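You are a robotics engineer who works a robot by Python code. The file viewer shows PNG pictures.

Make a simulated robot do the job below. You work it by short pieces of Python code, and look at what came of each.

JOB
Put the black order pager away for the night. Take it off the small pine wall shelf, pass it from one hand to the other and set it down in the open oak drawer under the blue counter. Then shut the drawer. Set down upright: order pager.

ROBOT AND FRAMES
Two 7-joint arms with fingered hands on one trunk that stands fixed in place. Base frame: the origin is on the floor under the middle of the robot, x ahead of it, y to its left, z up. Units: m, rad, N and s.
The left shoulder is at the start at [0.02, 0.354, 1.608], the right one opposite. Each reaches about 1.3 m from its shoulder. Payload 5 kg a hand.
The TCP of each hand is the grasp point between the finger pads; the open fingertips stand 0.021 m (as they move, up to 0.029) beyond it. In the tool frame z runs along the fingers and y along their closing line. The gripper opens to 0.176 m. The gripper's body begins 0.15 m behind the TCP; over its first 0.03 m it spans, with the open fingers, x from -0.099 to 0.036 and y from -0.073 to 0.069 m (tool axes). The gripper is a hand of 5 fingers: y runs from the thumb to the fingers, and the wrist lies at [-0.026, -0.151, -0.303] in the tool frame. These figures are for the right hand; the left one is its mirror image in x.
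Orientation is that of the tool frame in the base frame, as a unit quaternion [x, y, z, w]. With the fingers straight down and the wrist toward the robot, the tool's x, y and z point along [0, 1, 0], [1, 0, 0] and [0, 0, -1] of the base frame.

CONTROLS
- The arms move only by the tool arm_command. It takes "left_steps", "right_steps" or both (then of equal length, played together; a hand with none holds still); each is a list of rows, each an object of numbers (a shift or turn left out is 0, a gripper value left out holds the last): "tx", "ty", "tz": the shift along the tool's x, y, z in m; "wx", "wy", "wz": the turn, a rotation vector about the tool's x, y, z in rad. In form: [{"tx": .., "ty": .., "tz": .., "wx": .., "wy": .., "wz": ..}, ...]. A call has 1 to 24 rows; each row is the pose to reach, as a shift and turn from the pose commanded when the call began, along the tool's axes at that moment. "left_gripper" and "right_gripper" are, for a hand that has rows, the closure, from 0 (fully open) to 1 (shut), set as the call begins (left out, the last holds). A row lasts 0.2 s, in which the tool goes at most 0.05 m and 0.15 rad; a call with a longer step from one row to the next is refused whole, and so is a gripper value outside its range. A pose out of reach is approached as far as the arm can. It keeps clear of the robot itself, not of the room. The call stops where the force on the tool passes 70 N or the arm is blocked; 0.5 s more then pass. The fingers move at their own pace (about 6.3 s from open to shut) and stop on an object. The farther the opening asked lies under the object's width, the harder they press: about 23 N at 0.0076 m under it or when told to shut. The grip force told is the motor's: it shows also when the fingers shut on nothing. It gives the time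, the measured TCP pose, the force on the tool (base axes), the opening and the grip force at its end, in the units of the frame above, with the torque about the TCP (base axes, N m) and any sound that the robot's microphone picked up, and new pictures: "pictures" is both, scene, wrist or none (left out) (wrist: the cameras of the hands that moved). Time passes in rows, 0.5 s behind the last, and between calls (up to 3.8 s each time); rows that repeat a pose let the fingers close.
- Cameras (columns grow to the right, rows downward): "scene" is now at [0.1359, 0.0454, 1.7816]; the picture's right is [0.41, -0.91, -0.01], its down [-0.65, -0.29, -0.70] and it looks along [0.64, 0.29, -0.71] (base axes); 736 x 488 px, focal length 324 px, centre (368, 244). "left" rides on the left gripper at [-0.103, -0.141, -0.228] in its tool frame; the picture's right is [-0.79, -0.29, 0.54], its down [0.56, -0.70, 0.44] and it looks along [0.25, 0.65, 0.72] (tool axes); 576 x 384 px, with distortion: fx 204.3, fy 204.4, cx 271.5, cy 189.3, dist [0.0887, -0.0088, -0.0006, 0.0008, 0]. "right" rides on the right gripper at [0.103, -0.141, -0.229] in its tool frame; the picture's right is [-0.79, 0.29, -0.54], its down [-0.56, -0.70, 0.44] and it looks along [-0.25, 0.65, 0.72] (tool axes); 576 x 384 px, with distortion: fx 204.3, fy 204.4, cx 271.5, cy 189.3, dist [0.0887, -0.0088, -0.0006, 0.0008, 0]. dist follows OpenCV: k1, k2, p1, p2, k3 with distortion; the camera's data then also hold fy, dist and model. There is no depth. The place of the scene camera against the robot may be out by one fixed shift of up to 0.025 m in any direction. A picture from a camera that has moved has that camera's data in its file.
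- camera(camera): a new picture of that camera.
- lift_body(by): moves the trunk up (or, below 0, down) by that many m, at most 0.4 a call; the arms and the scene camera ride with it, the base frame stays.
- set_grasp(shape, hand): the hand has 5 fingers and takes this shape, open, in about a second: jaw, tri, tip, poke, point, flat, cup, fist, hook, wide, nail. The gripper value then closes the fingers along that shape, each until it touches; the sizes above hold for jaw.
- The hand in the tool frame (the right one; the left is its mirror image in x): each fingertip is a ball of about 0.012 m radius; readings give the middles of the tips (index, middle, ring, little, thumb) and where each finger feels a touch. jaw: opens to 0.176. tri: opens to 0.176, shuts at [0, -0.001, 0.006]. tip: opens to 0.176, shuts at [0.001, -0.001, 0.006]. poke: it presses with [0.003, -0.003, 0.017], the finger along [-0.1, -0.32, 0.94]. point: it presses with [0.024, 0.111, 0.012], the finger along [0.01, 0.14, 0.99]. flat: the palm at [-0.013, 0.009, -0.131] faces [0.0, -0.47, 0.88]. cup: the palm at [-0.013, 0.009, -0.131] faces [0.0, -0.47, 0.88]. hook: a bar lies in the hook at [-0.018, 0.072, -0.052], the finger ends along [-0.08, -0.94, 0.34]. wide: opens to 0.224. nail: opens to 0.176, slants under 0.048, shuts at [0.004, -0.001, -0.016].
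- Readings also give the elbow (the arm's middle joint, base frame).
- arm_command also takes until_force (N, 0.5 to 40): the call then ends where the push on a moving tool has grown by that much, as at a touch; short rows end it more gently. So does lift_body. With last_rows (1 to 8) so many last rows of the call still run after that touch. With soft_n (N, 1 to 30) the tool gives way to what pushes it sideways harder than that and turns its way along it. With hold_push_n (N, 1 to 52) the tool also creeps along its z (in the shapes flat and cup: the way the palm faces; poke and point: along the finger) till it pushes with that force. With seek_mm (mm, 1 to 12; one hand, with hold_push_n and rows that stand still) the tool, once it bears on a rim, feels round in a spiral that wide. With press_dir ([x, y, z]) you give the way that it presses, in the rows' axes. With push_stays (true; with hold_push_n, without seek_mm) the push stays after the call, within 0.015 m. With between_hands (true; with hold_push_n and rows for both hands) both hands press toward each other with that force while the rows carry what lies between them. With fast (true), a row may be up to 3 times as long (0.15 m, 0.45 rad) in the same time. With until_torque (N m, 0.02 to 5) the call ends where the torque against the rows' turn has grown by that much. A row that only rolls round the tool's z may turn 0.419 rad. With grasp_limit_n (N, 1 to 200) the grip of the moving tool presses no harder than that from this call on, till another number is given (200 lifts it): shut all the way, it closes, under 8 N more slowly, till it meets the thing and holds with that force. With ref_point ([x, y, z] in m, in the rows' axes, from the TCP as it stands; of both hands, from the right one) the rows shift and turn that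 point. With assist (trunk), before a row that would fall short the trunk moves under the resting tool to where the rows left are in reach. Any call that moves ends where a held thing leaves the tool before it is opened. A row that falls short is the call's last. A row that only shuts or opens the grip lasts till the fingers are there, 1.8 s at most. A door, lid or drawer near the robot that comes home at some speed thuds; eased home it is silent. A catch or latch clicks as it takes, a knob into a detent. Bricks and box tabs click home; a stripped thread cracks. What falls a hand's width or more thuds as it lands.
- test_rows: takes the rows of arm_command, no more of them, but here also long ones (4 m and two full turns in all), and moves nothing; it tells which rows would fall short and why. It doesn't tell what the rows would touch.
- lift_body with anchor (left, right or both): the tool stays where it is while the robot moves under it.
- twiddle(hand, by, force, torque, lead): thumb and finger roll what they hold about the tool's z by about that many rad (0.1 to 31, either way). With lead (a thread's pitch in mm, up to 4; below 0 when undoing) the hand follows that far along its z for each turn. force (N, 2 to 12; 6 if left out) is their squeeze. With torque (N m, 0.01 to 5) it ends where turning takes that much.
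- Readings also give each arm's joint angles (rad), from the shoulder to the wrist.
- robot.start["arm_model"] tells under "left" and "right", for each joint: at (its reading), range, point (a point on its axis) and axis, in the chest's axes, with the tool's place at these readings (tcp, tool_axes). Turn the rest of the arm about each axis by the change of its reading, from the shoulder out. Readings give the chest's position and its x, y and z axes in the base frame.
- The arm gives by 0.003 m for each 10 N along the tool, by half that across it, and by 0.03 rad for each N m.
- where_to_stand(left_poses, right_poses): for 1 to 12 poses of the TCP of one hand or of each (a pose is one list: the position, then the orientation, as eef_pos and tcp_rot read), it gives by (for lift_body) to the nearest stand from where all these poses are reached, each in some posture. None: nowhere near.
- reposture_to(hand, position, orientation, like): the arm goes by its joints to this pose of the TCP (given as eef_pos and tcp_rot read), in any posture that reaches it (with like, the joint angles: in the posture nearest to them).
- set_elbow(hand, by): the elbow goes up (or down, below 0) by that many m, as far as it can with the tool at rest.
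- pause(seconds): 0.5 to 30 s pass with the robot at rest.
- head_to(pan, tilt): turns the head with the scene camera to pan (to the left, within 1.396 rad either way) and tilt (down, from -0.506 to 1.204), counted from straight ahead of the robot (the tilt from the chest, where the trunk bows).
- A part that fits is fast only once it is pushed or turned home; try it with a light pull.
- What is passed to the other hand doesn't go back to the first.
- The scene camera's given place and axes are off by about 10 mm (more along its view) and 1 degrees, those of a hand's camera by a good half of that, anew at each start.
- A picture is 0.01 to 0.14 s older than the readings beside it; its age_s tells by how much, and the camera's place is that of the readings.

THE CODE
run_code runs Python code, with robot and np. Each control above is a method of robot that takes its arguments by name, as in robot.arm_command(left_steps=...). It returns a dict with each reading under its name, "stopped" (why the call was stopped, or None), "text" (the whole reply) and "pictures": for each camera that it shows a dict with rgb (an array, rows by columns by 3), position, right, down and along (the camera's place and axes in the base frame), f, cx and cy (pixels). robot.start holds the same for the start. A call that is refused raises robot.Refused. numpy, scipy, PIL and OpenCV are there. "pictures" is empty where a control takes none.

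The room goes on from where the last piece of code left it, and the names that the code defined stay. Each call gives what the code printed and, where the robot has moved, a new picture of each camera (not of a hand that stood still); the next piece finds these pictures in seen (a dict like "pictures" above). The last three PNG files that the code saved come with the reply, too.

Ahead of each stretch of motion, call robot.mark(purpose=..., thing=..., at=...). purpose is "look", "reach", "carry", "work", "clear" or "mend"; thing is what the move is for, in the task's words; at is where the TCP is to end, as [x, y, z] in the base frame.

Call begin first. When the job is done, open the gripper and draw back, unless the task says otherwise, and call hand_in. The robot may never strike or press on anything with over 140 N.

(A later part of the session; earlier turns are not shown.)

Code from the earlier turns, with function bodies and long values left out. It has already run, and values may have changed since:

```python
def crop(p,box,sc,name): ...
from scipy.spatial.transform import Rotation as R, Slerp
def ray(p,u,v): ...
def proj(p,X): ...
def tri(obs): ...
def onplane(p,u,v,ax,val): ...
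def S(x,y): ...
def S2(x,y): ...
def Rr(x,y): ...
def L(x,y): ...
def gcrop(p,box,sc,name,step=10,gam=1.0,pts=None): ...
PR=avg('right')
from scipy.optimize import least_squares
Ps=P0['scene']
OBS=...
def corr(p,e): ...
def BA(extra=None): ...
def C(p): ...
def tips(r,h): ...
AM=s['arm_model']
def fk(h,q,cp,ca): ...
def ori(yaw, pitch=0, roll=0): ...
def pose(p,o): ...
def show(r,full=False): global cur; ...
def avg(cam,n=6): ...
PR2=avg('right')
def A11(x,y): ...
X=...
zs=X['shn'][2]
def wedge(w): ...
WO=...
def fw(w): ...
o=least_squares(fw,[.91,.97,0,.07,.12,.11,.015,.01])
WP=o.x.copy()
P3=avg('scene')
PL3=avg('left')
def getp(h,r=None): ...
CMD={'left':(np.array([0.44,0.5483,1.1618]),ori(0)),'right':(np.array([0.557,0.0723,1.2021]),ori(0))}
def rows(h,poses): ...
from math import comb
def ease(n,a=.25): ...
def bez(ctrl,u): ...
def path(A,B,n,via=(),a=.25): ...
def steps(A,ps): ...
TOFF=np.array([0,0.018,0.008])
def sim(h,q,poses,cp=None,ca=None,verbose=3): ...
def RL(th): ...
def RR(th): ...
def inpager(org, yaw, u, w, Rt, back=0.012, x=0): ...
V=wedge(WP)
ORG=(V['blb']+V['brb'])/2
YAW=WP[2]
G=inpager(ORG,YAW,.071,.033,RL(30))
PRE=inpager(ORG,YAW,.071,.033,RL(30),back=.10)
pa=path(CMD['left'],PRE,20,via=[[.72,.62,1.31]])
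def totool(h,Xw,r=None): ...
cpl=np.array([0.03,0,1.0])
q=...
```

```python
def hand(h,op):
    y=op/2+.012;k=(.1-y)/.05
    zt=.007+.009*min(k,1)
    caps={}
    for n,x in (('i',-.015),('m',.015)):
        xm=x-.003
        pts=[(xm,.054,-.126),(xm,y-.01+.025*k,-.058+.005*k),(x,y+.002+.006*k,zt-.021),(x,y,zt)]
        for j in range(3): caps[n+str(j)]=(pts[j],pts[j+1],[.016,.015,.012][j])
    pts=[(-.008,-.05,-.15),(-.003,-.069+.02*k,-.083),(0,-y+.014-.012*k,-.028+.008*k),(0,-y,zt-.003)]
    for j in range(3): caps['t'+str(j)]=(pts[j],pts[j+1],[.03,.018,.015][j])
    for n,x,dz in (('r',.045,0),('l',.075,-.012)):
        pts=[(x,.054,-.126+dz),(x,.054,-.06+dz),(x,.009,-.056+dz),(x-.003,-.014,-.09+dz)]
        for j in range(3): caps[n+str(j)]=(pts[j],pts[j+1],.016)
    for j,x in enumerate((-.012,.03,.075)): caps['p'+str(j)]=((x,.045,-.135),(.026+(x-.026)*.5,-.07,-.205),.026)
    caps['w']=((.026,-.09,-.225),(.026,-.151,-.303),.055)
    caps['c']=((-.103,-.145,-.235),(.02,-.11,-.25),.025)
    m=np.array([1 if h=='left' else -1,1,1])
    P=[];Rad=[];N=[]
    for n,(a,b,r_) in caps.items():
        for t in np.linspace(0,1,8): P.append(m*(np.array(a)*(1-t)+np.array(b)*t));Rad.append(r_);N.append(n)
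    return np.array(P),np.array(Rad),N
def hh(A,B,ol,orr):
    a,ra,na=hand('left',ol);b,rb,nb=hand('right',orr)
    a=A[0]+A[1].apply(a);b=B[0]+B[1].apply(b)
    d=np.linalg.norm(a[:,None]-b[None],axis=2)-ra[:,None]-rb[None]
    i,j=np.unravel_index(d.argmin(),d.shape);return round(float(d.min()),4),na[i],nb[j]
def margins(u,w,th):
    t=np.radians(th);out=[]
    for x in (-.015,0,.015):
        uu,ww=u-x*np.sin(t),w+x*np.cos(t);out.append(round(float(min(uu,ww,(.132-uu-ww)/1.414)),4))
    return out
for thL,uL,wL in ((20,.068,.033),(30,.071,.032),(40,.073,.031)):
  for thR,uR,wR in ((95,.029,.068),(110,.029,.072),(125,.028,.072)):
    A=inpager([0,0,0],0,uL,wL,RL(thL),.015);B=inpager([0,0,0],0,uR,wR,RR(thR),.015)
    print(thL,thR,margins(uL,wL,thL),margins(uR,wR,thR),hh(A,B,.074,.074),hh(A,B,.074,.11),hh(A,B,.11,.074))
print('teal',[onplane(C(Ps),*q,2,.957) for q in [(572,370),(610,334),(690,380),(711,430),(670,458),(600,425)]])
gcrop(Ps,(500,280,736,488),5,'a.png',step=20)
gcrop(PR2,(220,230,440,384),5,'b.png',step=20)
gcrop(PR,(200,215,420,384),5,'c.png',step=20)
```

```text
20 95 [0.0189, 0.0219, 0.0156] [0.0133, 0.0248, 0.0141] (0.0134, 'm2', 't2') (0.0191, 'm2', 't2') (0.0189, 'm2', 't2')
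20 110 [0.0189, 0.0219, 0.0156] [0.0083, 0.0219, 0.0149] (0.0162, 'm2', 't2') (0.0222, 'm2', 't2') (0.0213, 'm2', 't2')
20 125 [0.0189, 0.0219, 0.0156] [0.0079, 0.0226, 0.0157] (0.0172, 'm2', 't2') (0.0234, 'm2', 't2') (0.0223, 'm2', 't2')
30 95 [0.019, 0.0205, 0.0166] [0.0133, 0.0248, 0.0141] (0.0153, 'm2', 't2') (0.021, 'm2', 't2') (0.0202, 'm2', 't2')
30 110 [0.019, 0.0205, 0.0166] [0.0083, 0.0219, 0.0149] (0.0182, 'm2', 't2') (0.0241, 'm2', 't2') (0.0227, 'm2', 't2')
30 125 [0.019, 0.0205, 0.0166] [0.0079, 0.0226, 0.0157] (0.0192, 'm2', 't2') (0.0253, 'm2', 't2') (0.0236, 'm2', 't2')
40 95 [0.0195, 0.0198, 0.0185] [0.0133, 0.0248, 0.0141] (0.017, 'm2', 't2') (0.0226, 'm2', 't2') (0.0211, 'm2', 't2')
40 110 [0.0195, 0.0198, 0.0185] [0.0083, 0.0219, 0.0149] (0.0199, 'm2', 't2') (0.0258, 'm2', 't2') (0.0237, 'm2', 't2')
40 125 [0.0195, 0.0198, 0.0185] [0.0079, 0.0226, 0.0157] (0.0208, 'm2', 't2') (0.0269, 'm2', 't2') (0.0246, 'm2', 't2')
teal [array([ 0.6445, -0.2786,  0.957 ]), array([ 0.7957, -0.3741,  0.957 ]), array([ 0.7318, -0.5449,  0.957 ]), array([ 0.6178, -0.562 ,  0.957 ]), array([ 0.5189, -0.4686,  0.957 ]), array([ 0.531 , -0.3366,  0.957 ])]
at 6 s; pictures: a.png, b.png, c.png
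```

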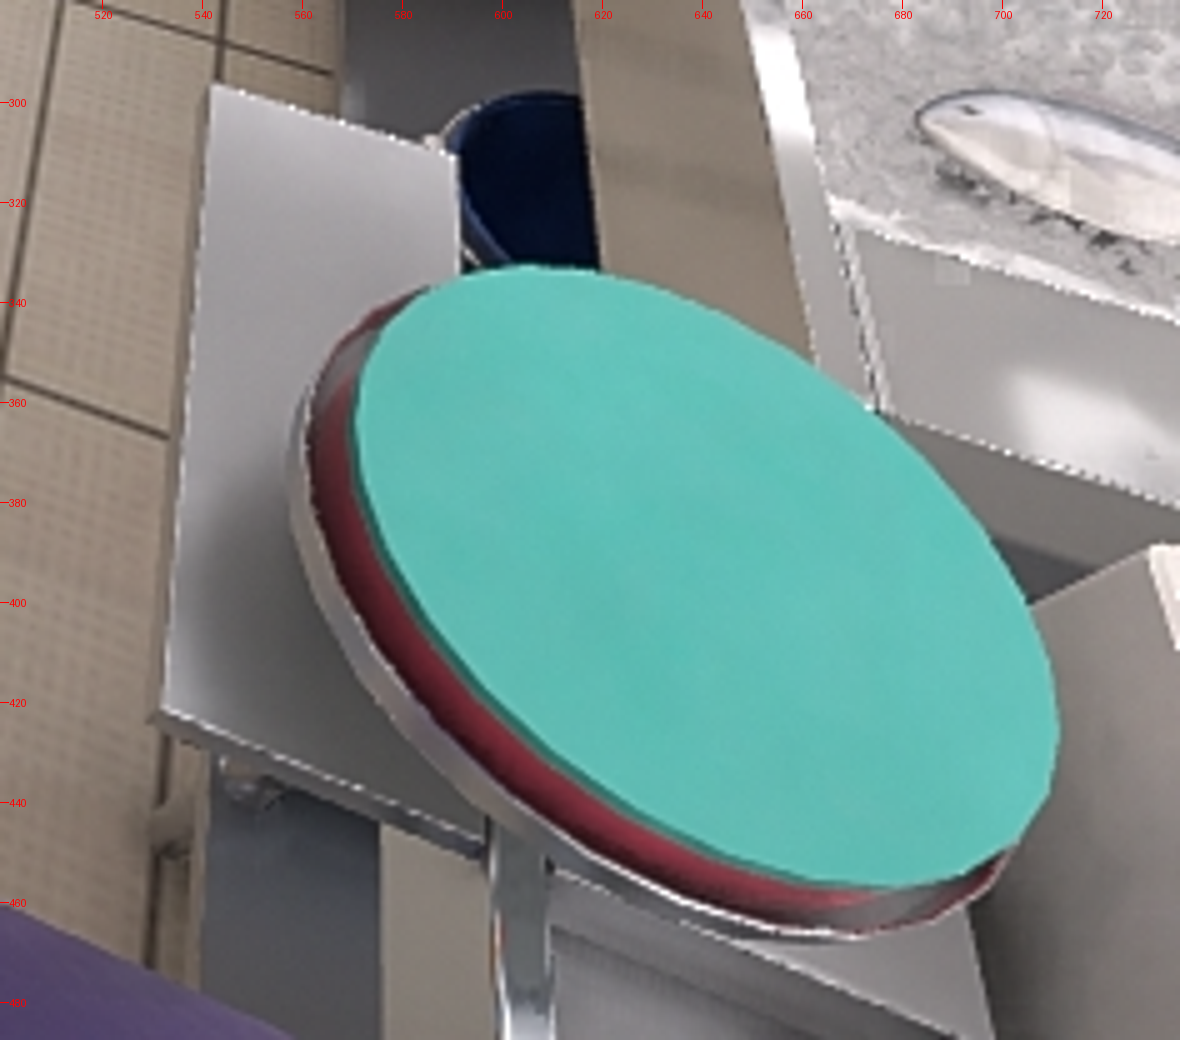

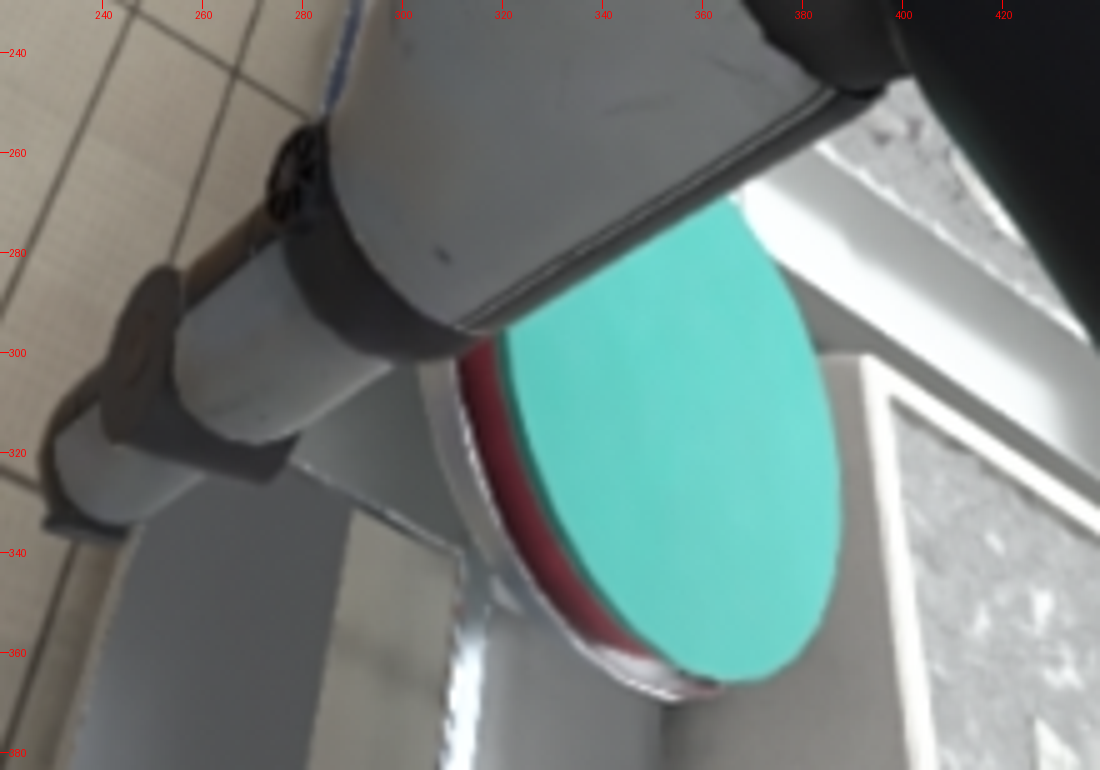

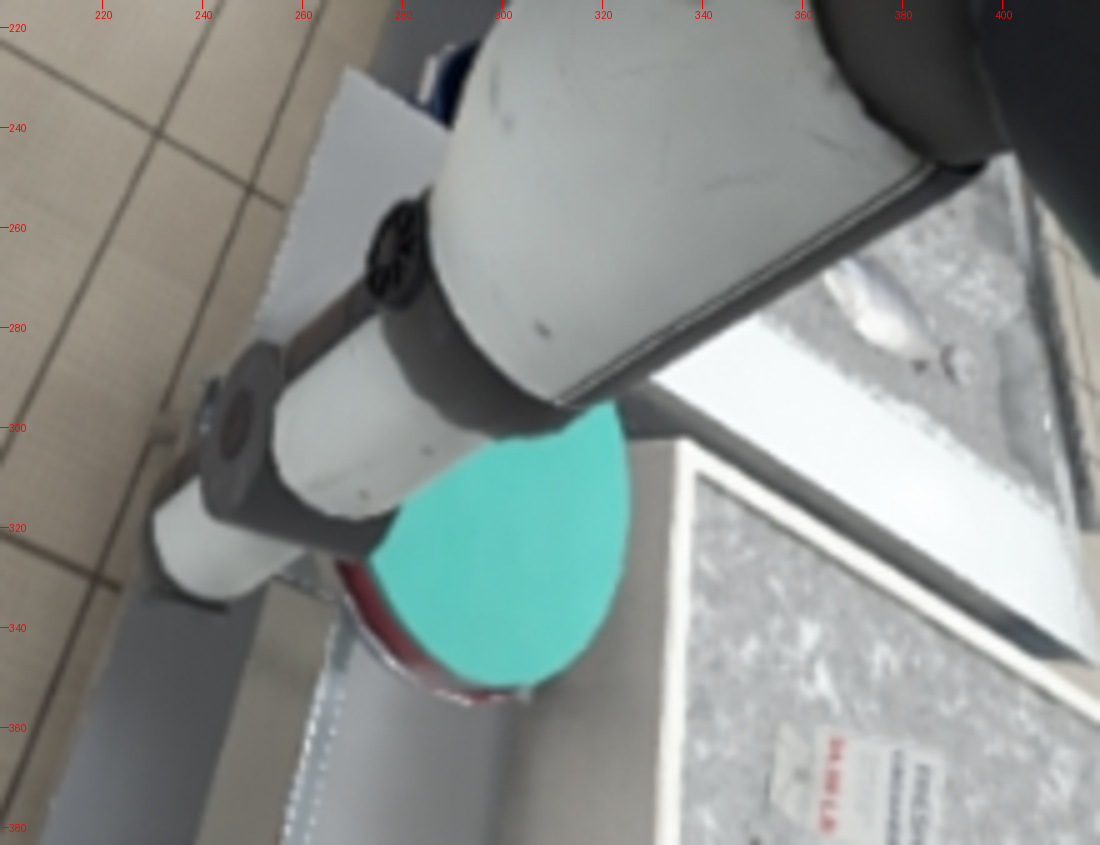

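```python
def go(left=None,right=None,**kw):
    a={}
    if left is not None: a['left_steps']=rows('left',left)
    if right is not None: a['right_steps']=rows('right',right)
    r=robot.arm_command(**a,**kw);show(r)
    for h,ps in (('left',left),('right',right)):
        if ps is None: continue
        m=getp(h,r);print(h,'miss',(m[0]-ps[-1][0]).round(4),(m[1]*ps[-1][1].inv()).as_rotvec().round(3))
        CMD[h]=ps[-1] if r['stopped'] is None and np.linalg.norm(m[0]-ps[-1][0])<.008 else m
    return r
PRE=inpager(ORG,YAW,.068,.033,RL(30),back=.095)
pa=path(CMD['left'],PRE,20,via=[[.72,.62,1.31]])
robot.mark(purpose='reach',thing='black order pager',at=PRE[0].tolist())
r=go(left=pa,left_gripper=0.27);print(r['text'])
```

```text
t 12.0 stopped None
left [0.924, 0.8847, 1.3101] [0.554, 0.669, 0.317, -0.38] F [-0.4, -0.5, 0.2] T [0.03, 0.0, -0.01] open 0.1285 grip 0.0 
   q [-0.801, 2.431, 0.613, 1.197, 1.035, -1.175, 0.358] elb [0.3434, 0.6631, 1.5462]
right [0.557, 0.0731, 1.2017] [0.707, 0.707, -0.001, 0.001] F [-1.5, -0.4, 0.3] T [-0.01, -0.03, 0.0] open 0.1757 grip 0.1 
   q [2.0, 0.171, -1.456, 2.025, -1.784, 1.747, -1.325] elb [0.4885, -0.4023, 1.5011]
chest [0.0287, 0.0009, 1.3073] [0.9985, 0.0, -0.0553] [-0.466, 0.335]
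left joints allow a turn about the tool's z of [0.698, -1.047]
left miss [-0.006   0.0034 -0.0019] [-0.011 -0.005  0.003]
time: 12.0
left_eef_pos: [0.924, 0.8847, 1.3101]
left_tcp_rot: [0.554, 0.669, 0.317, -0.38]
left_wrist_force: [-0.4, -0.5, 0.2]
left_torque: [0.03, 0.0, -0.01]
left_opening: 0.1285
left_grip_force: 0.0
left_shape: tri
left_fingertips: [[-0.0146, 0.0771, 0.0071], [0.0159, 0.0762, 0.0073], [0.0442, -0.0122, -0.0971], [0.0637, -0.0134, -0.1079], [-0.0001, -0.0776, 0.0049]]
left_joint angles: [-0.801, 2.431, 0.613, 1.197, 1.035, -1.175, 0.358]
left_elbow: [0.3434, 0.6631, 1.5462]
right_eef_pos: [0.557, 0.0731, 1.2017]
right_tcp_rot: [0.707, 0.707, -0.001, 0.001]
right_wrist_force: [-1.5, -0.4, 0.3]
right_torque: [-0.01, -0.03, 0.0]
right_opening: 0.1757
right_grip_force: 0.1
right_shape: jaw
right_fingertips: [[0.0113, 0.1002, 0.0061], [-0.019, 0.1006, 0.007], [-0.0482, 0.1013, -0.0002], [-0.0751, 0.098, -0.0316], [0.0005, -0.1006, 0.0043]]
right_joint angles: [2.0, 0.171, -1.456, 2.025, -1.784, 1.747, -1.325]
right_elbow: [0.4885, -0.4023, 1.5011]
left joints allow a turn about the tool's z of: [0.698, -1.047]
trunk travel left (down, up): [-0.466, 0.335]
chest position: [0.0287, 0.0009, 1.3073]
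chest axes: [[0.9985, 0.0, -0.0553], [0.0, 1.0, -0.0001], [0.0553, 0.0001, 0.9985]]
head pan, tilt: [0.852, 0.349]
at 12 s; pictures: scene, left
```

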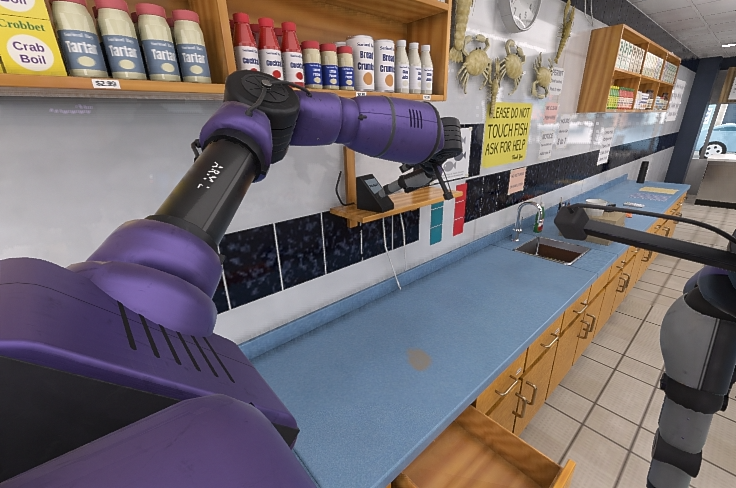

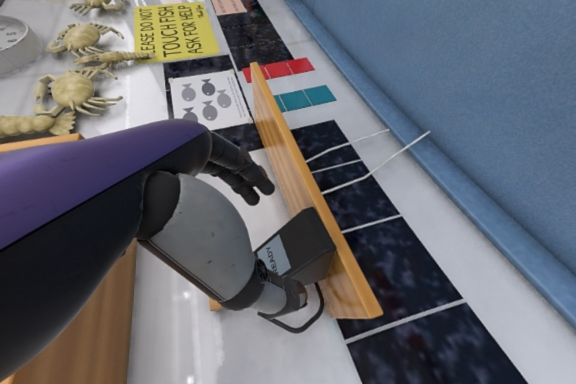

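```python
PL4=avg('left');P4=avg('scene')
pp,Rt=getp('left');print(PL4['position'],pp+Rt.apply([-.103,-.141,-.228]))
def wire(p,V,box,sc,name,gam=.55,extra=()):
    gcrop(p,box,sc,name,gam=gam,pts=list(V.values())+list(extra))
wire(C(PL4),wedge(WP),(240,160,400,340),6,'a.png',extra=list(tips(cur,'left'))+[X['shn'],X['w_shnb']])
gcrop(C(PL4),(160,30,340,150),6,'b.png',pts=[X[k] for k in ('w_f1','w_f2','w_f4','w_y','shf','w_shb')])
wire(C(P4),wedge(WP),(320,140,470,230),8,'c.png',extra=list(tips(cur,'left'))+[PL4['position']])
```

```text
[0.832  0.6151 1.337 ] [0.8313 0.6143 1.3373]
at 12 s; pictures: a.png, b.png, c.png
```

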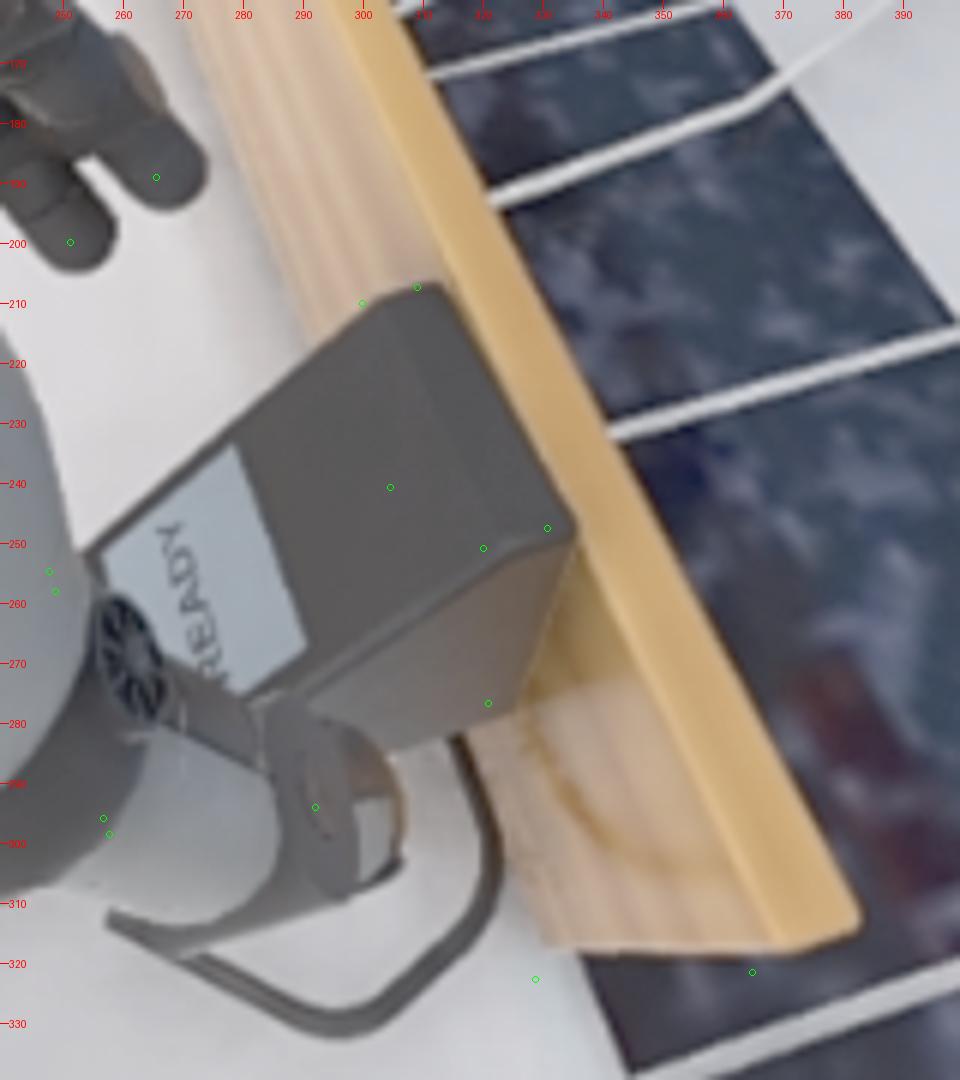

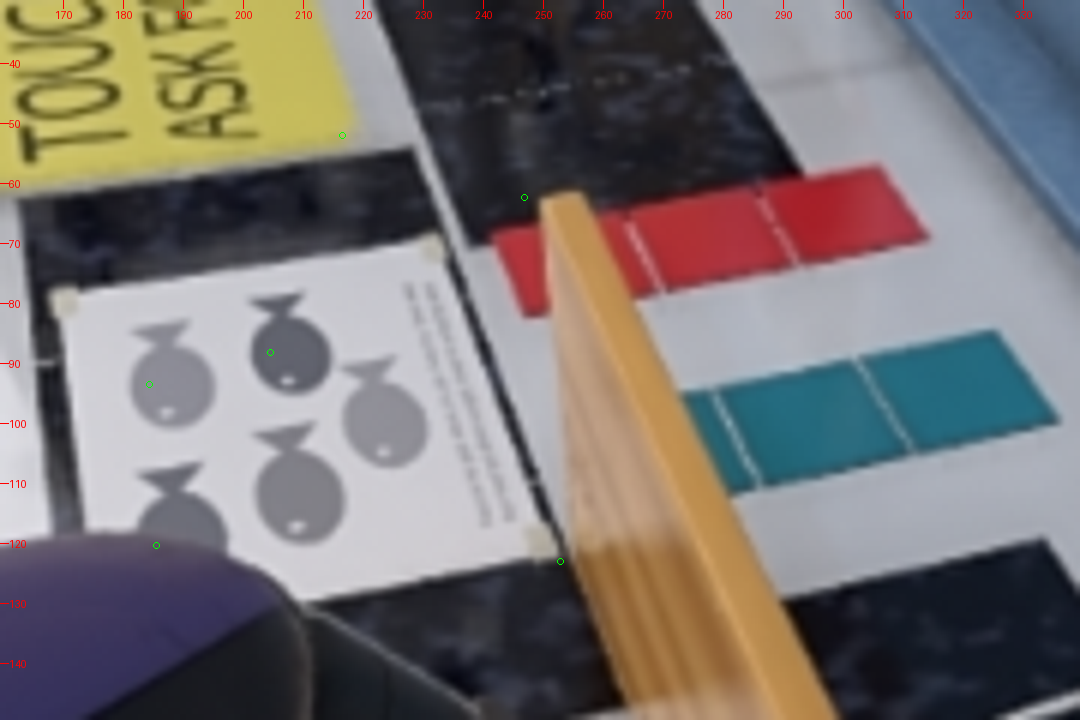

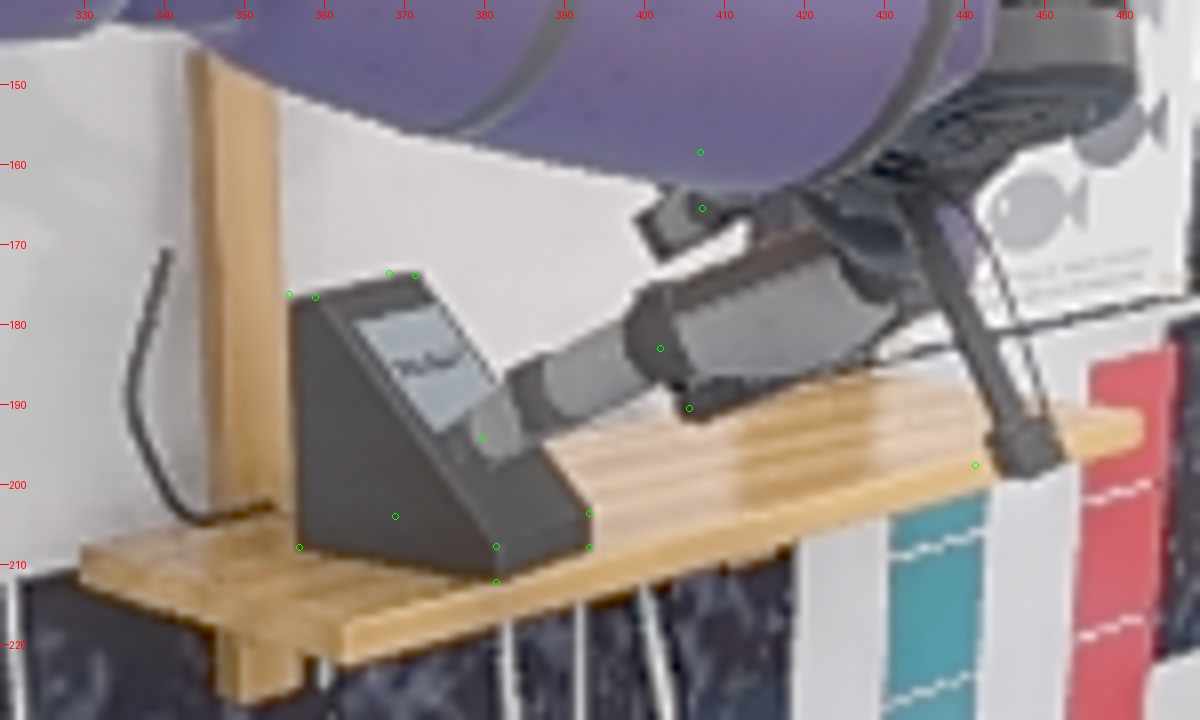

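```python
FE=[('w_f2',(188.3,93.7)),('w_f4',(208,88.3)),('w_y',(219.7,51.5)),('shf',(249.5,62.3)),('shn',(370.5,318.5)),('w_shnb',(330.5,317.5)),('rod',(430,131))]
WL=[('frt',(302.5,209.3)),('frb',(313,206)),('flb',(336,247.8)),('flt',(324.8,251.3)),('blb',(324.5,278))]
def wedge(w):
    x,y,yaw,W,D,H,h,t,z=w
    return {k:np.array([x,y,z])+R.from_euler('z',yaw).apply(v) for k,v in wloc(W,D,H,h,t).items()}
def wloc(W,D,H,h,t):
    return dict(blb=(-W/2,0,0),blt=(-W/2,0,H),tl=(-W/2,-t,H),flt=(-W/2,-D,h),flb=(-W/2,-D,0),brb=(W/2,0,0),brt=(W/2,0,H),tr=(W/2,-t,H),frt=(W/2,-D,h),frb=(W/2,-D,0))
def f2(x):
    V=wedge(x[:9]);c=corr(PL4,x[9:15]);res=[x[9:12]/.006,x[12:15]/.012]
    Xs=dict(X);Xs['shn']=np.r_[x[15:17],x[8]];Xs['w_shnb']=np.r_[x[15],x[17],x[8]];Xs['shf']=np.r_[x[18],x[16],x[8]]
    for k in ('shn','w_shnb','shf'): res+=[(proj(C(p),Xs[k])[0]-[u,v])/.5 for p,u,v in OBS[k]]
    res.append([(x[17]-1.102)/.004])
    res+=[(proj(C(p),V[k])[0]-[u,v])/.5 for k,(p,u,v) in WO]
    res+=[(proj(c,V[k])[0]-uv)/.6 for k,uv in WL]
    res+=[(proj(c,Xs[k])[0]-uv)/(1 if k!='rod' else 3) for k,uv in FE]
    return np.concatenate(res)
o=least_squares(f2,np.r_[ORG[:2],WP[2:],zs,np.zeros(6),.8,.911,1.1,1.39]);print(o.x,o.cost);print(o.fun[-24:].reshape(-1,2))
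W2=o.x[:9].copy();c=corr(PL4,o.x[9:15])
def BM(p): return np.stack([p['right'],p['down'],p['along']],1)
for nm,cc in (('nominal',PL4),('cal',C(PL4))):
    M=BM(cc)@BM(c).T
    V={k:cc['position']+M@(v-c['position']) for k,v in wedge(W2).items()}
    print(nm,(V['blb']+V['brb'])/2,(V['flb']+V['frb'])/2,R.from_matrix(M).as_rotvec(),proj(cc,tips(cur,'left'))[[0,1,4]])
V=wedge(W2);print((V['flb']+V['frb'])/2)
print(CMD['left'][0],robot.test_rows(left_steps=[{'tx':0}])['text'],tips(cur,'left'))
```

```text
[ 0.8975  1.0238  0.1933  0.0763  0.1141  0.1182  0.0172  0.0161  1.2328
 -0.0029  0.0029 -0.0029  0.0014  0.0003 -0.0032  0.7977  0.9081  1.102
  1.3889] 14.274391703943763
[[ 0.9959 -0.4261]
 [-0.2832  0.5864]
 [-0.21   -0.0849]
 [-0.5525 -0.1321]
 [ 1.6796 -1.0508]
 [-0.4785 -0.2262]
 [-0.3796 -0.2202]
 [-0.3313  0.5429]
 [ 0.529  -0.255 ]
 [-1.3829  0.896 ]
 [-0.1871  1.035 ]
 [-0.5637 -0.3805]]
nominal [0.8999 1.0251 1.2296] [0.9219 0.9131 1.2293] [0.0023 0.0025 0.0008] [[268.021  188.9179]
 [253.7512 199.6013]
 [294.8641 292.7115]]
cal [0.9006 1.0271 1.2246] [0.9224 0.9151 1.2252] [-0.0055  0.0038 -0.001 ] [[265.6383 189.1086]
 [251.2219 199.8708]
 [292.081  294.1631]]
[0.9194 0.9118 1.2328]
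[0.93   0.8813 1.312 ] every row is in reach
left fingertips at the last pose, as now bent (base frame): [[1.001, 0.899, 1.295], [0.997, 0.914, 1.321], [0.924, 0.824, 1.398], [0.922, 0.824, 1.421], [0.847, 0.876, 1.309]] [[1.0001 0.8976 1.2942]
 [0.9962 0.9129 1.3203]
 [0.923  0.8225 1.3976]
 [0.9216 0.8229 1.4199]
 [0.847  0.8745 1.3073]]
at 12 s; pictures: scene
```

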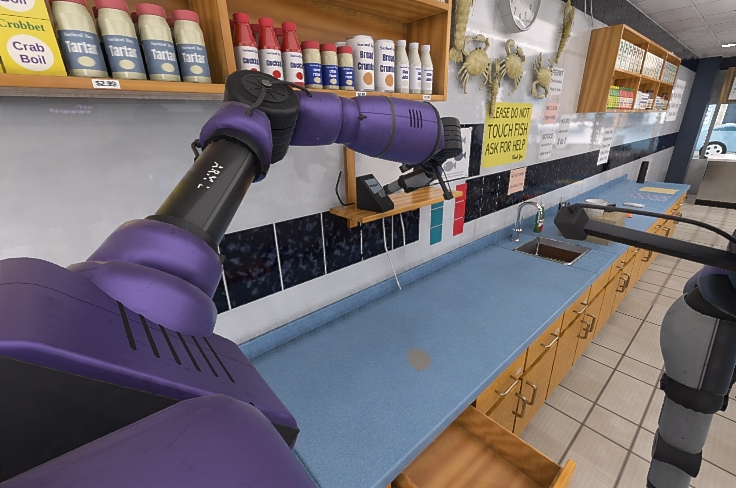

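```python
def sync(*hs):
    for h in hs: CMD[h]=getp(h)
sync('left','right')
ORG=np.array([.8995,1.025,1.2305]);YAW=.193;DIM=W2[3:8]
G=inpager(ORG,YAW,.066,.033,RL(30),back=.007)
robot.mark(purpose='reach',thing='black order pager',at=G[0].tolist())
r=go(left=path(CMD['left'],G,7),left_gripper=0.40);print(r['left_fingertips'])
PL5=avg('left');P5=avg('scene')
def pagerV(org,Rp): return {k:org+Rp.apply(v) for k,v in wloc(*DIM).items()}
wire(PL5,pagerV(ORG,R.from_euler('z',YAW)),(200,160,380,340),6,'a.png',extra=list(tips(cur,'left')))
wire(C(P5),pagerV(ORG,R.from_euler('z',YAW)),(330,150,430,225),10,'b.png',extra=list(tips(cur,'left')))
```

```text
t 14.0 stopped None
left [0.9141, 0.9553, 1.2677] [0.551, 0.668, 0.317, -0.386] F [0.1, -0.7, -0.1] T [0.02, -0.01, -0.04] open 0.1059 grip 0.0 
   q [-0.838, 2.367, 0.576, 1.164, 0.988, -1.087, 0.354] elb [0.3376, 0.6889, 1.5209]
right [0.5573, 0.0732, 1.2016] [0.707, 0.707, -0.001, 0.001] F [0.7, 0.3, -0.1] T [-0.02, -0.01, -0.02] open 0.1757 grip 0.1 
   q [2.0, 0.171, -1.456, 2.025, -1.784, 1.747, -1.325] elb [0.4922, -0.4047, 1.4992]
chest [0.0288, 0.001, 1.3073] [0.9985, 0.0, -0.0554] [-0.466, 0.335]
left joints allow a turn about the tool's z of [0.698, -1.047]
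left miss [0.0008 0.001  0.0007] [-0.001  0.002 -0.001]
[[-0.015, 0.065, 0.0072], [0.015, 0.0646, 0.007], [0.0426, -0.0118, -0.0973], [0.063, -0.0131, -0.1078], [-0.0003, -0.0658, 0.0053]]
at 14 s; pictures: scene, left, a.png, b.png
```

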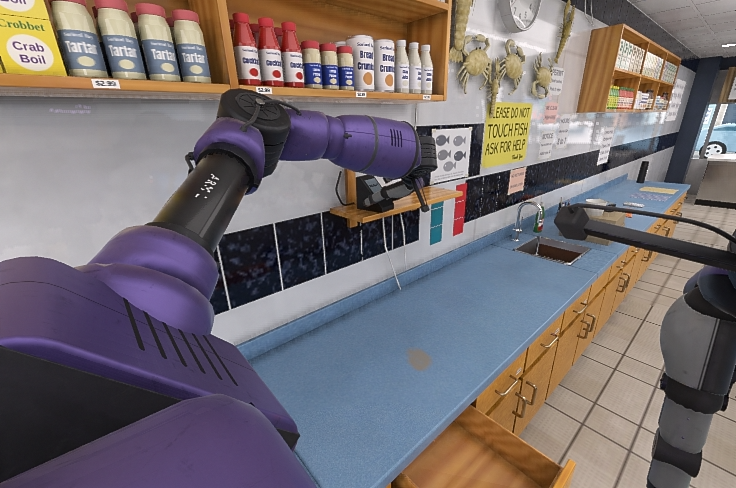

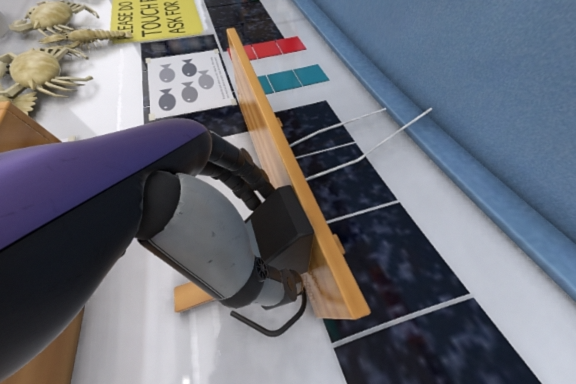

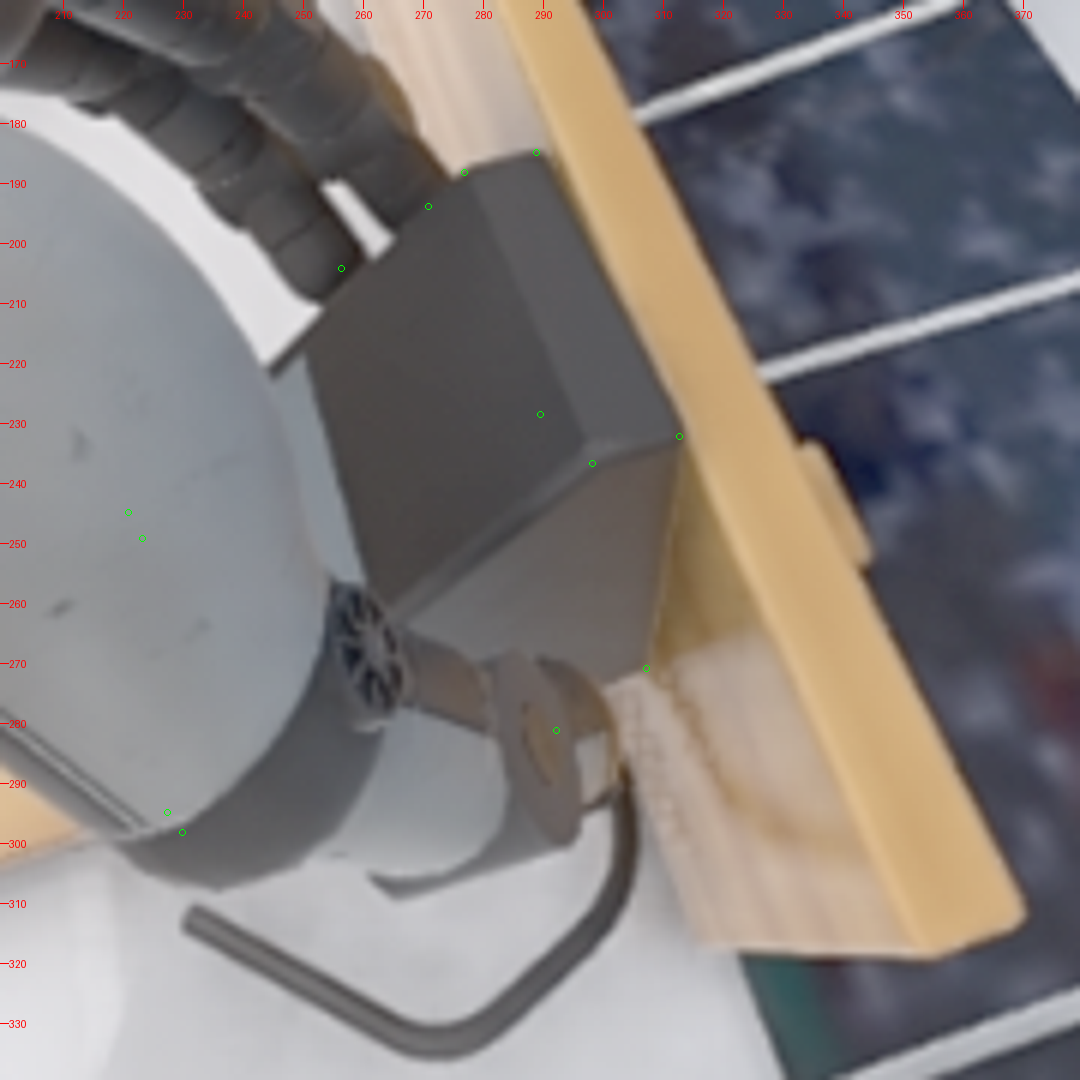

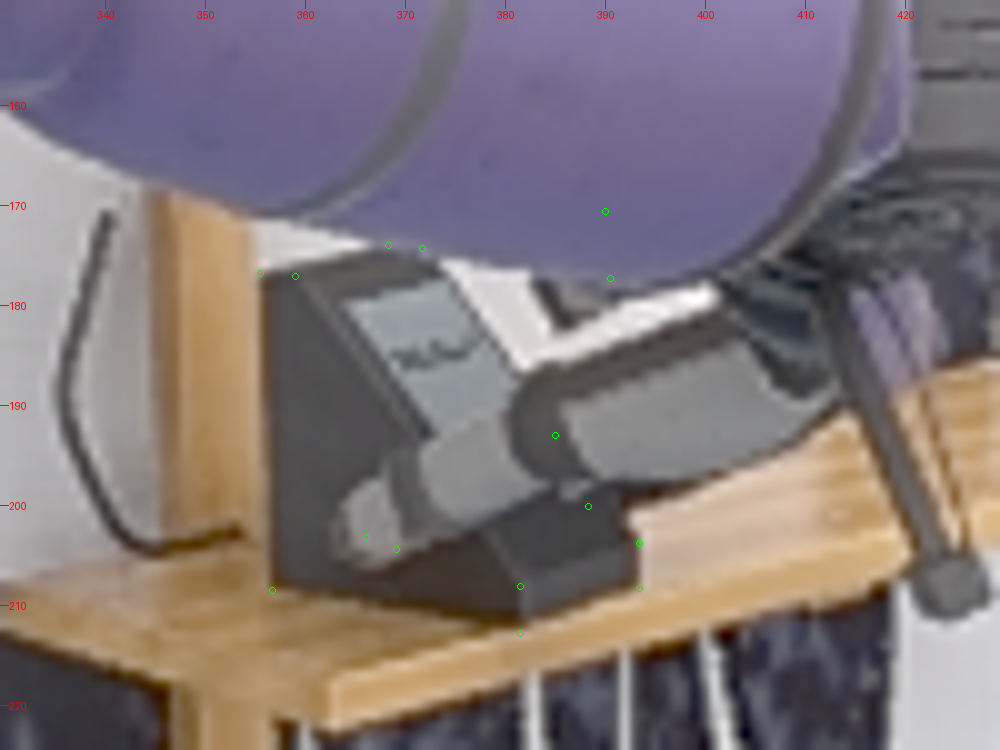

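```python
r=go(left=[G],left_gripper=1.0);print(r['text'])
```

```text
t 16.1 stopped None
left [0.914, 0.9554, 1.2677] [0.551, 0.668, 0.318, -0.386] F [-0.4, 0.6, -0.5] T [0.0, -0.06, 0.0] open 0.0737 grip 23.1 
   q [-0.838, 2.365, 0.576, 1.164, 0.988, -1.087, 0.354] elb [0.3376, 0.6889, 1.5209]
right [0.5573, 0.0731, 1.2016] [0.707, 0.707, -0.001, 0.001] F [0.6, -0.1, 0.8] T [-0.02, -0.01, 0.02] open 0.1757 grip 0.1 
   q [2.0, 0.171, -1.456, 2.025, -1.784, 1.747, -1.325] elb [0.4884, -0.4028, 1.4999]
chest [0.0288, 0.0009, 1.3073] [0.9985, 0.0, -0.0554] [-0.466, 0.335]
left_mean force [0.18, 0.02, 0.09]
left_touch [[-0.015, 0.0389, 0.0072], [0.0147, 0.0391, 0.0064], None, None, [-0.0008, -0.0406, 0.0047]]
right_mean force [0.09, 0.02, 0.05]
left joints allow a turn about the tool's z of [0.698, -1.047]
left miss [0.0007 0.0011 0.0007] [ 0.     0.001 -0.001]
time: 16.1
left_eef_pos: [0.914, 0.9554, 1.2677]
left_tcp_rot: [0.551, 0.668, 0.318, -0.386]
left_wrist_force: [-0.4, 0.6, -0.5]
left_mean force: [0.18, 0.02, 0.09]
left_torque: [0.0, -0.06, 0.0]
left_opening: 0.0737
left_grip_force: 23.1
left_shape: tri
left_fingertips: [[-0.0155, 0.0478, 0.0064], [0.0144, 0.0485, 0.006], [0.0429, -0.0112, -0.1071], [0.0632, -0.0123, -0.1178], [0.0, -0.052, 0.0049]]
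left_touch: [[-0.015, 0.0389, 0.0072], [0.0147, 0.0391, 0.0064], -, -, [-0.0008, -0.0406, 0.0047]]
left_joint angles: [-0.838, 2.365, 0.576, 1.164, 0.988, -1.087, 0.354]
left_elbow: [0.3376, 0.6889, 1.5209]
right_eef_pos: [0.5573, 0.0731, 1.2016]
right_tcp_rot: [0.707, 0.707, -0.001, 0.001]
right_wrist_force: [0.6, -0.1, 0.8]
right_mean force: [0.09, 0.02, 0.05]
right_torque: [-0.02, -0.01, 0.02]
right_opening: 0.1757
right_grip_force: 0.1
right_shape: jaw
right_fingertips: [[0.0113, 0.1002, 0.0061], [-0.019, 0.1006, 0.007], [-0.0482, 0.1013, -0.0002], [-0.0751, 0.098, -0.0316], [0.0005, -0.1006, 0.0043]]
right_joint angles: [2.0, 0.171, -1.456, 2.025, -1.784, 1.747, -1.325]
right_elbow: [0.4884, -0.4028, 1.4999]
left joints allow a turn about the tool's z of: [0.698, -1.047]
trunk travel left (down, up): [-0.466, 0.335]
chest position: [0.0288, 0.0009, 1.3073]
chest axes: [[0.9985, 0.0, -0.0554], [0.0, 1.0, -0.0002], [0.0554, 0.0002, 0.9985]]
head pan, tilt: [0.852, 0.349]
at 16 s; pictures: scene, left
```

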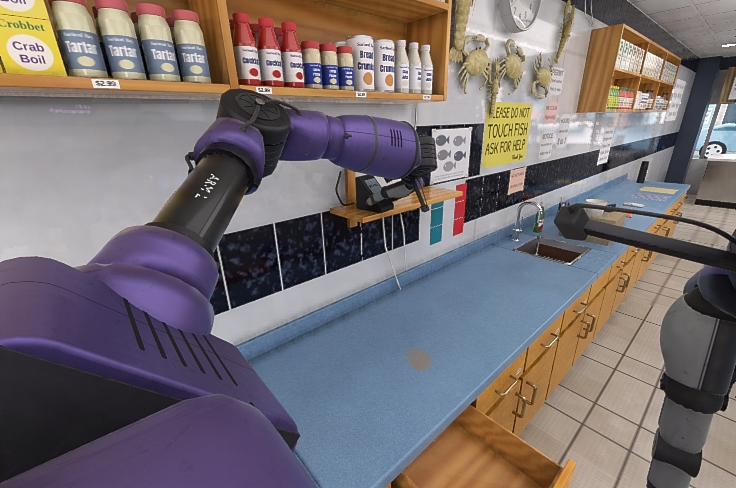

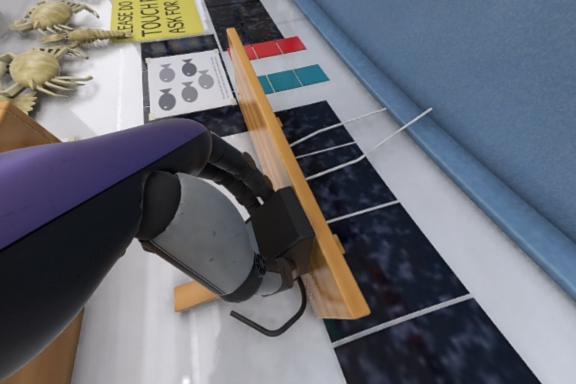

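```python
PL6=avg('left')
gp,gR=getp('left')
REL=(gR.inv().apply(ORG-gp)*[1,0,1]+[0,-.001,0],gR.inv()*R.from_euler('z',YAW));print(REL[0],(REL[1].inv()*RL(30).inv()).as_rotvec())
def leftfor(org,Rp):
    Rt=Rp*REL[1].inv();return np.array(org)-Rt.apply(REL[0]),Rt
for q4 in (0.035,.3,.6,.9): 
    qq=np.array(cur['right_joint angles']);qq[3]=q4;o_=fk('right',qq,np.zeros(3),np.eye(3));print(q4,np.linalg.norm(o_[2][5]-o_[2][1]))
for yw in (-130,-145):
    HO=np.array([.72,.30,0.98]);Rp=R.from_euler('z',yw,degrees=True)
    HR=inpager(HO,Rp,.03,.068,RR(100),.007)
    for dp in ([.74,.31,.57],[.70,.30,.57]):
        DR=inpager(dp,Rp,.03,.068,RR(100),.007)
        pr=path(CMD['right'],HR,6)+path(HR,DR,8)
        print(yw,robot.test_rows(right_steps=rows('right',pr))['text'])
        sim('right',cur['right_joint angles'],pr,verbose=6)
    H=leftfor(HO,Rp);pl=path(G,H,12,via=[[.93,.7,1.35]])
    sim('left',cur['left_joint angles'],pl,verbose=2)
    print(robot.test_rows(left_steps=rows('left',pl))['text'])
```

```text
[ 0.0033 -0.001   0.0802] [ 0.0003  0.0005 -0.0013]
0.035 0.9611990732321969
0.3 0.9602816716372966
0.6 0.9389727504162195
0.9 0.8966136954503826
-130 every row is in reach
right fingertips at the last pose, as now bent (base frame): [[0.773, 0.413, 0.643], [0.795, 0.394, 0.637], [0.818, 0.376, 0.639], [0.841, 0.353, 0.666], [0.652, 0.252, 0.643]]
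5 err 0.000 [ 1.68 -0.02 -1.56  1.35 -1.71  0.96 -2.52] elb [ 0.52 -0.31  1.34] wr [0.65 0.14 1.36]
11 err 0.000 [ 1.33 -0.12 -1.81  1.07 -1.89  0.61 -2.61] elb [ 0.49 -0.26  1.16] wr [0.67 0.15 1.01]
13 err 0.000 [ 1.24 -0.17 -1.84  0.92 -1.86  0.54 -2.71] elb [ 0.47 -0.23  1.12] wr [0.67 0.15 0.95]
-130 every row is in reach
right fingertips at the last pose, as now bent (base frame): [[0.733, 0.403, 0.643], [0.755, 0.384, 0.637], [0.778, 0.366, 0.639], [0.801, 0.343, 0.666], [0.612, 0.242, 0.643]]
5 err 0.000 [ 1.68 -0.02 -1.56  1.35 -1.71  0.96 -2.52] elb [ 0.52 -0.31  1.34] wr [0.65 0.14 1.36]
11 err 0.000 [ 1.34 -0.08 -1.84  1.2  -2.    0.61 -2.45] elb [ 0.5  -0.28  1.17] wr [0.63 0.14 1.01]
13 err 0.000 [ 1.26 -0.12 -1.88  1.09 -2.02  0.54 -2.48] elb [ 0.48 -0.26  1.13] wr [0.63 0.14 0.95]
1 err 0.000 [-0.75  2.3   0.57  1.34  0.93 -1.02  0.33] elb [0.3  0.71 1.53] wr [0.75 0.66 1.46]
3 err 0.000 [-0.52  2.07  0.52  1.69  0.87 -0.74  0.07] elb [0.19 0.78 1.51] wr [0.63 0.66 1.46]
5 err 0.000 [-0.24  1.94  0.24  1.85  1.36 -0.31 -0.65] elb [0.11 0.82 1.48] wr [0.55 0.69 1.42]
7 err 0.000 [-0.6   1.69  0.65  1.89  2.34 -0.51 -1.99] elb [0.1  0.85 1.35] wr [0.54 0.71 1.35]
9 err 0.000 [-0.99  1.77  0.82  1.88  2.83 -0.74 -2.72] elb [0.15 0.84 1.35] wr [0.56 0.67 1.24]
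11 err 0.008 [-1.15  1.84  0.9   1.87  2.86 -0.82 -2.88] elb [0.18 0.83 1.35] wr [0.58 0.64 1.2 ]
every row is in reach
left fingertips at the last pose, as now bent (base frame): [[0.634, 0.31, 1.001], [0.645, 0.3, 1.028], [0.619, 0.401, 1.109], [0.62, 0.4, 1.132], [0.703, 0.383, 1.015]]
-145 every row is in reach
right fingertips at the last pose, as now bent (base frame): [[0.798, 0.401, 0.643], [0.815, 0.377, 0.637], [0.833, 0.353, 0.639], [0.849, 0.325, 0.666], [0.64, 0.277, 0.643]]
5 err 0.000 [ 1.72 -0.05 -1.61  1.4  -1.88  1.02 -2.12] elb [ 0.52 -0.29  1.36] wr [0.61 0.16 1.36]
11 err 0.000 [ 1.35 -0.15 -1.87  1.13 -2.2   0.69 -2.06] elb [ 0.5  -0.24  1.17] wr [0.63 0.17 1.01]
13 err 0.000 [ 1.26 -0.19 -1.9   1.   -2.22  0.61 -2.1 ] elb [ 0.48 -0.22  1.13] wr [0.63 0.17 0.95]
-145 every row is in reach
right fingertips at the last pose, as now bent (base frame): [[0.758, 0.391, 0.643], [0.775, 0.367, 0.637], [0.793, 0.343, 0.639], [0.809, 0.315, 0.666], [0.6, 0.267, 0.643]]
5 err 0.000 [ 1.72 -0.05 -1.61  1.4  -1.88  1.02 -2.12] elb [ 0.52 -0.29  1.36] wr [0.61 0.16 1.36]
11 err 0.000 [ 1.36 -0.11 -1.88  1.25 -2.28  0.73 -1.94] elb [ 0.5  -0.26  1.17] wr [0.59 0.16 1.01]
13 err 0.000 [ 1.26 -0.14 -1.91  1.15 -2.35  0.67 -1.95] elb [ 0.48 -0.25  1.13] wr [0.59 0.16 0.95]
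1 err 0.000 [-0.74  2.29  0.57  1.36  0.92 -1.    0.32] elb [0.29 0.72 1.53] wr [0.74 0.66 1.46]
3 err 0.000 [-0.49  2.04  0.5   1.68  0.92 -0.66 -0.03] elb [0.18 0.79 1.5 ] wr [0.62 0.68 1.46]
5 err 0.000 [-0.31  1.85  0.37  1.77  1.89 -0.37 -1.3 ] elb [0.11 0.83 1.44] wr [0.56 0.73 1.42]
7 err 0.000 [-0.84  1.74  0.87  1.71  2.65 -0.74 -2.37] elb [0.13 0.84 1.36] wr [0.58 0.76 1.35]
9 err 0.020 [-1.15  1.9   0.99  1.62  2.86 -1.08 -2.88] elb [0.21 0.82 1.36] wr [0.65 0.71 1.26]
11 err 0.053 [-1.15  2.    0.94  1.6   2.86 -1.17 -3.  ] elb [0.25 0.8  1.37] wr [0.68 0.66 1.25]
every row is in reach
left fingertips at the last pose, as now bent (base frame): [[0.64, 0.332, 1.001], [0.647, 0.32, 1.028], [0.648, 0.425, 1.109], [0.649, 0.423, 1.132], [0.725, 0.385, 1.015]]
at 16 s; pictures: scene
```

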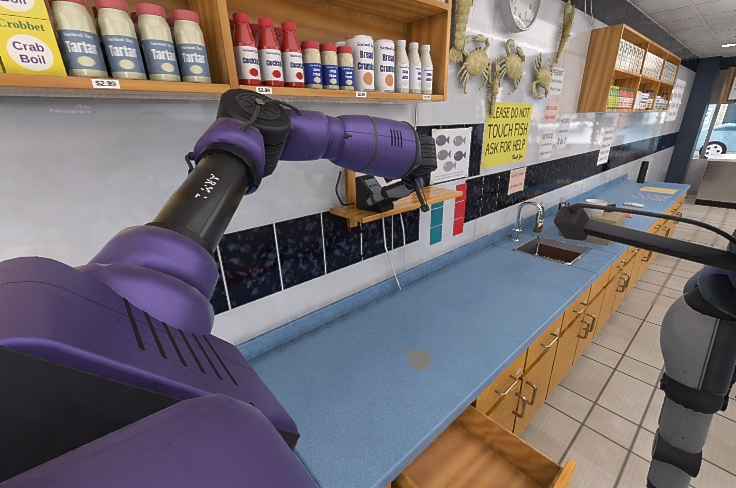

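```python
OUT=(G[0]+[0.0,-0.13,0.035],G[1])
robot.mark(purpose='carry',thing='black order pager',at=OUT[0].tolist())
r=go(left=path(G,OUT,8,via=[G[0]+[0,0,.04]]))
PL7=avg('left')
def heldV(h,REL):
    p,Rt=getp(h);return pagerV(p+Rt.apply(REL[0]),Rt*REL[1])
wire(PL7,heldV('left',REL),(200,160,380,340),5,'a.png')
```

```text
t 18.4 stopped None
left [0.9152, 0.8273, 1.3014] [0.55, 0.669, 0.316, -0.389] F [-0.5, 1.3, -3.7] T [-0.15, 0.02, 0.01] open 0.0732 grip 22.7 
   q [-0.817, 2.442, 0.686, 1.292, 0.993, -1.297, 0.414] elb [0.3492, 0.6577, 1.5442]
right [0.5574, 0.0734, 1.2015] [0.707, 0.707, -0.001, 0.001] F [-1.5, 0.6, 1.2] T [-0.03, 0.03, -0.02] open 0.1757 grip 0.0 
   q [2.0, 0.173, -1.456, 2.025, -1.784, 1.747, -1.325] elb [0.4909, -0.403, 1.5014]
chest [0.0288, 0.0007, 1.3073] [0.9985, 0.0, -0.0556] [-0.466, 0.335]
left_touch [[-0.0154, 0.0386, 0.0069], [0.0156, 0.0391, 0.0067], None, None, [-0.0011, -0.0406, 0.0051]]
left joints allow a turn about the tool's z of [0.873, -1.047]
left miss [ 0.0019  0.003  -0.0006] [0.001 0.005 0.005]
at 18 s; pictures: scene, left, a.png
```

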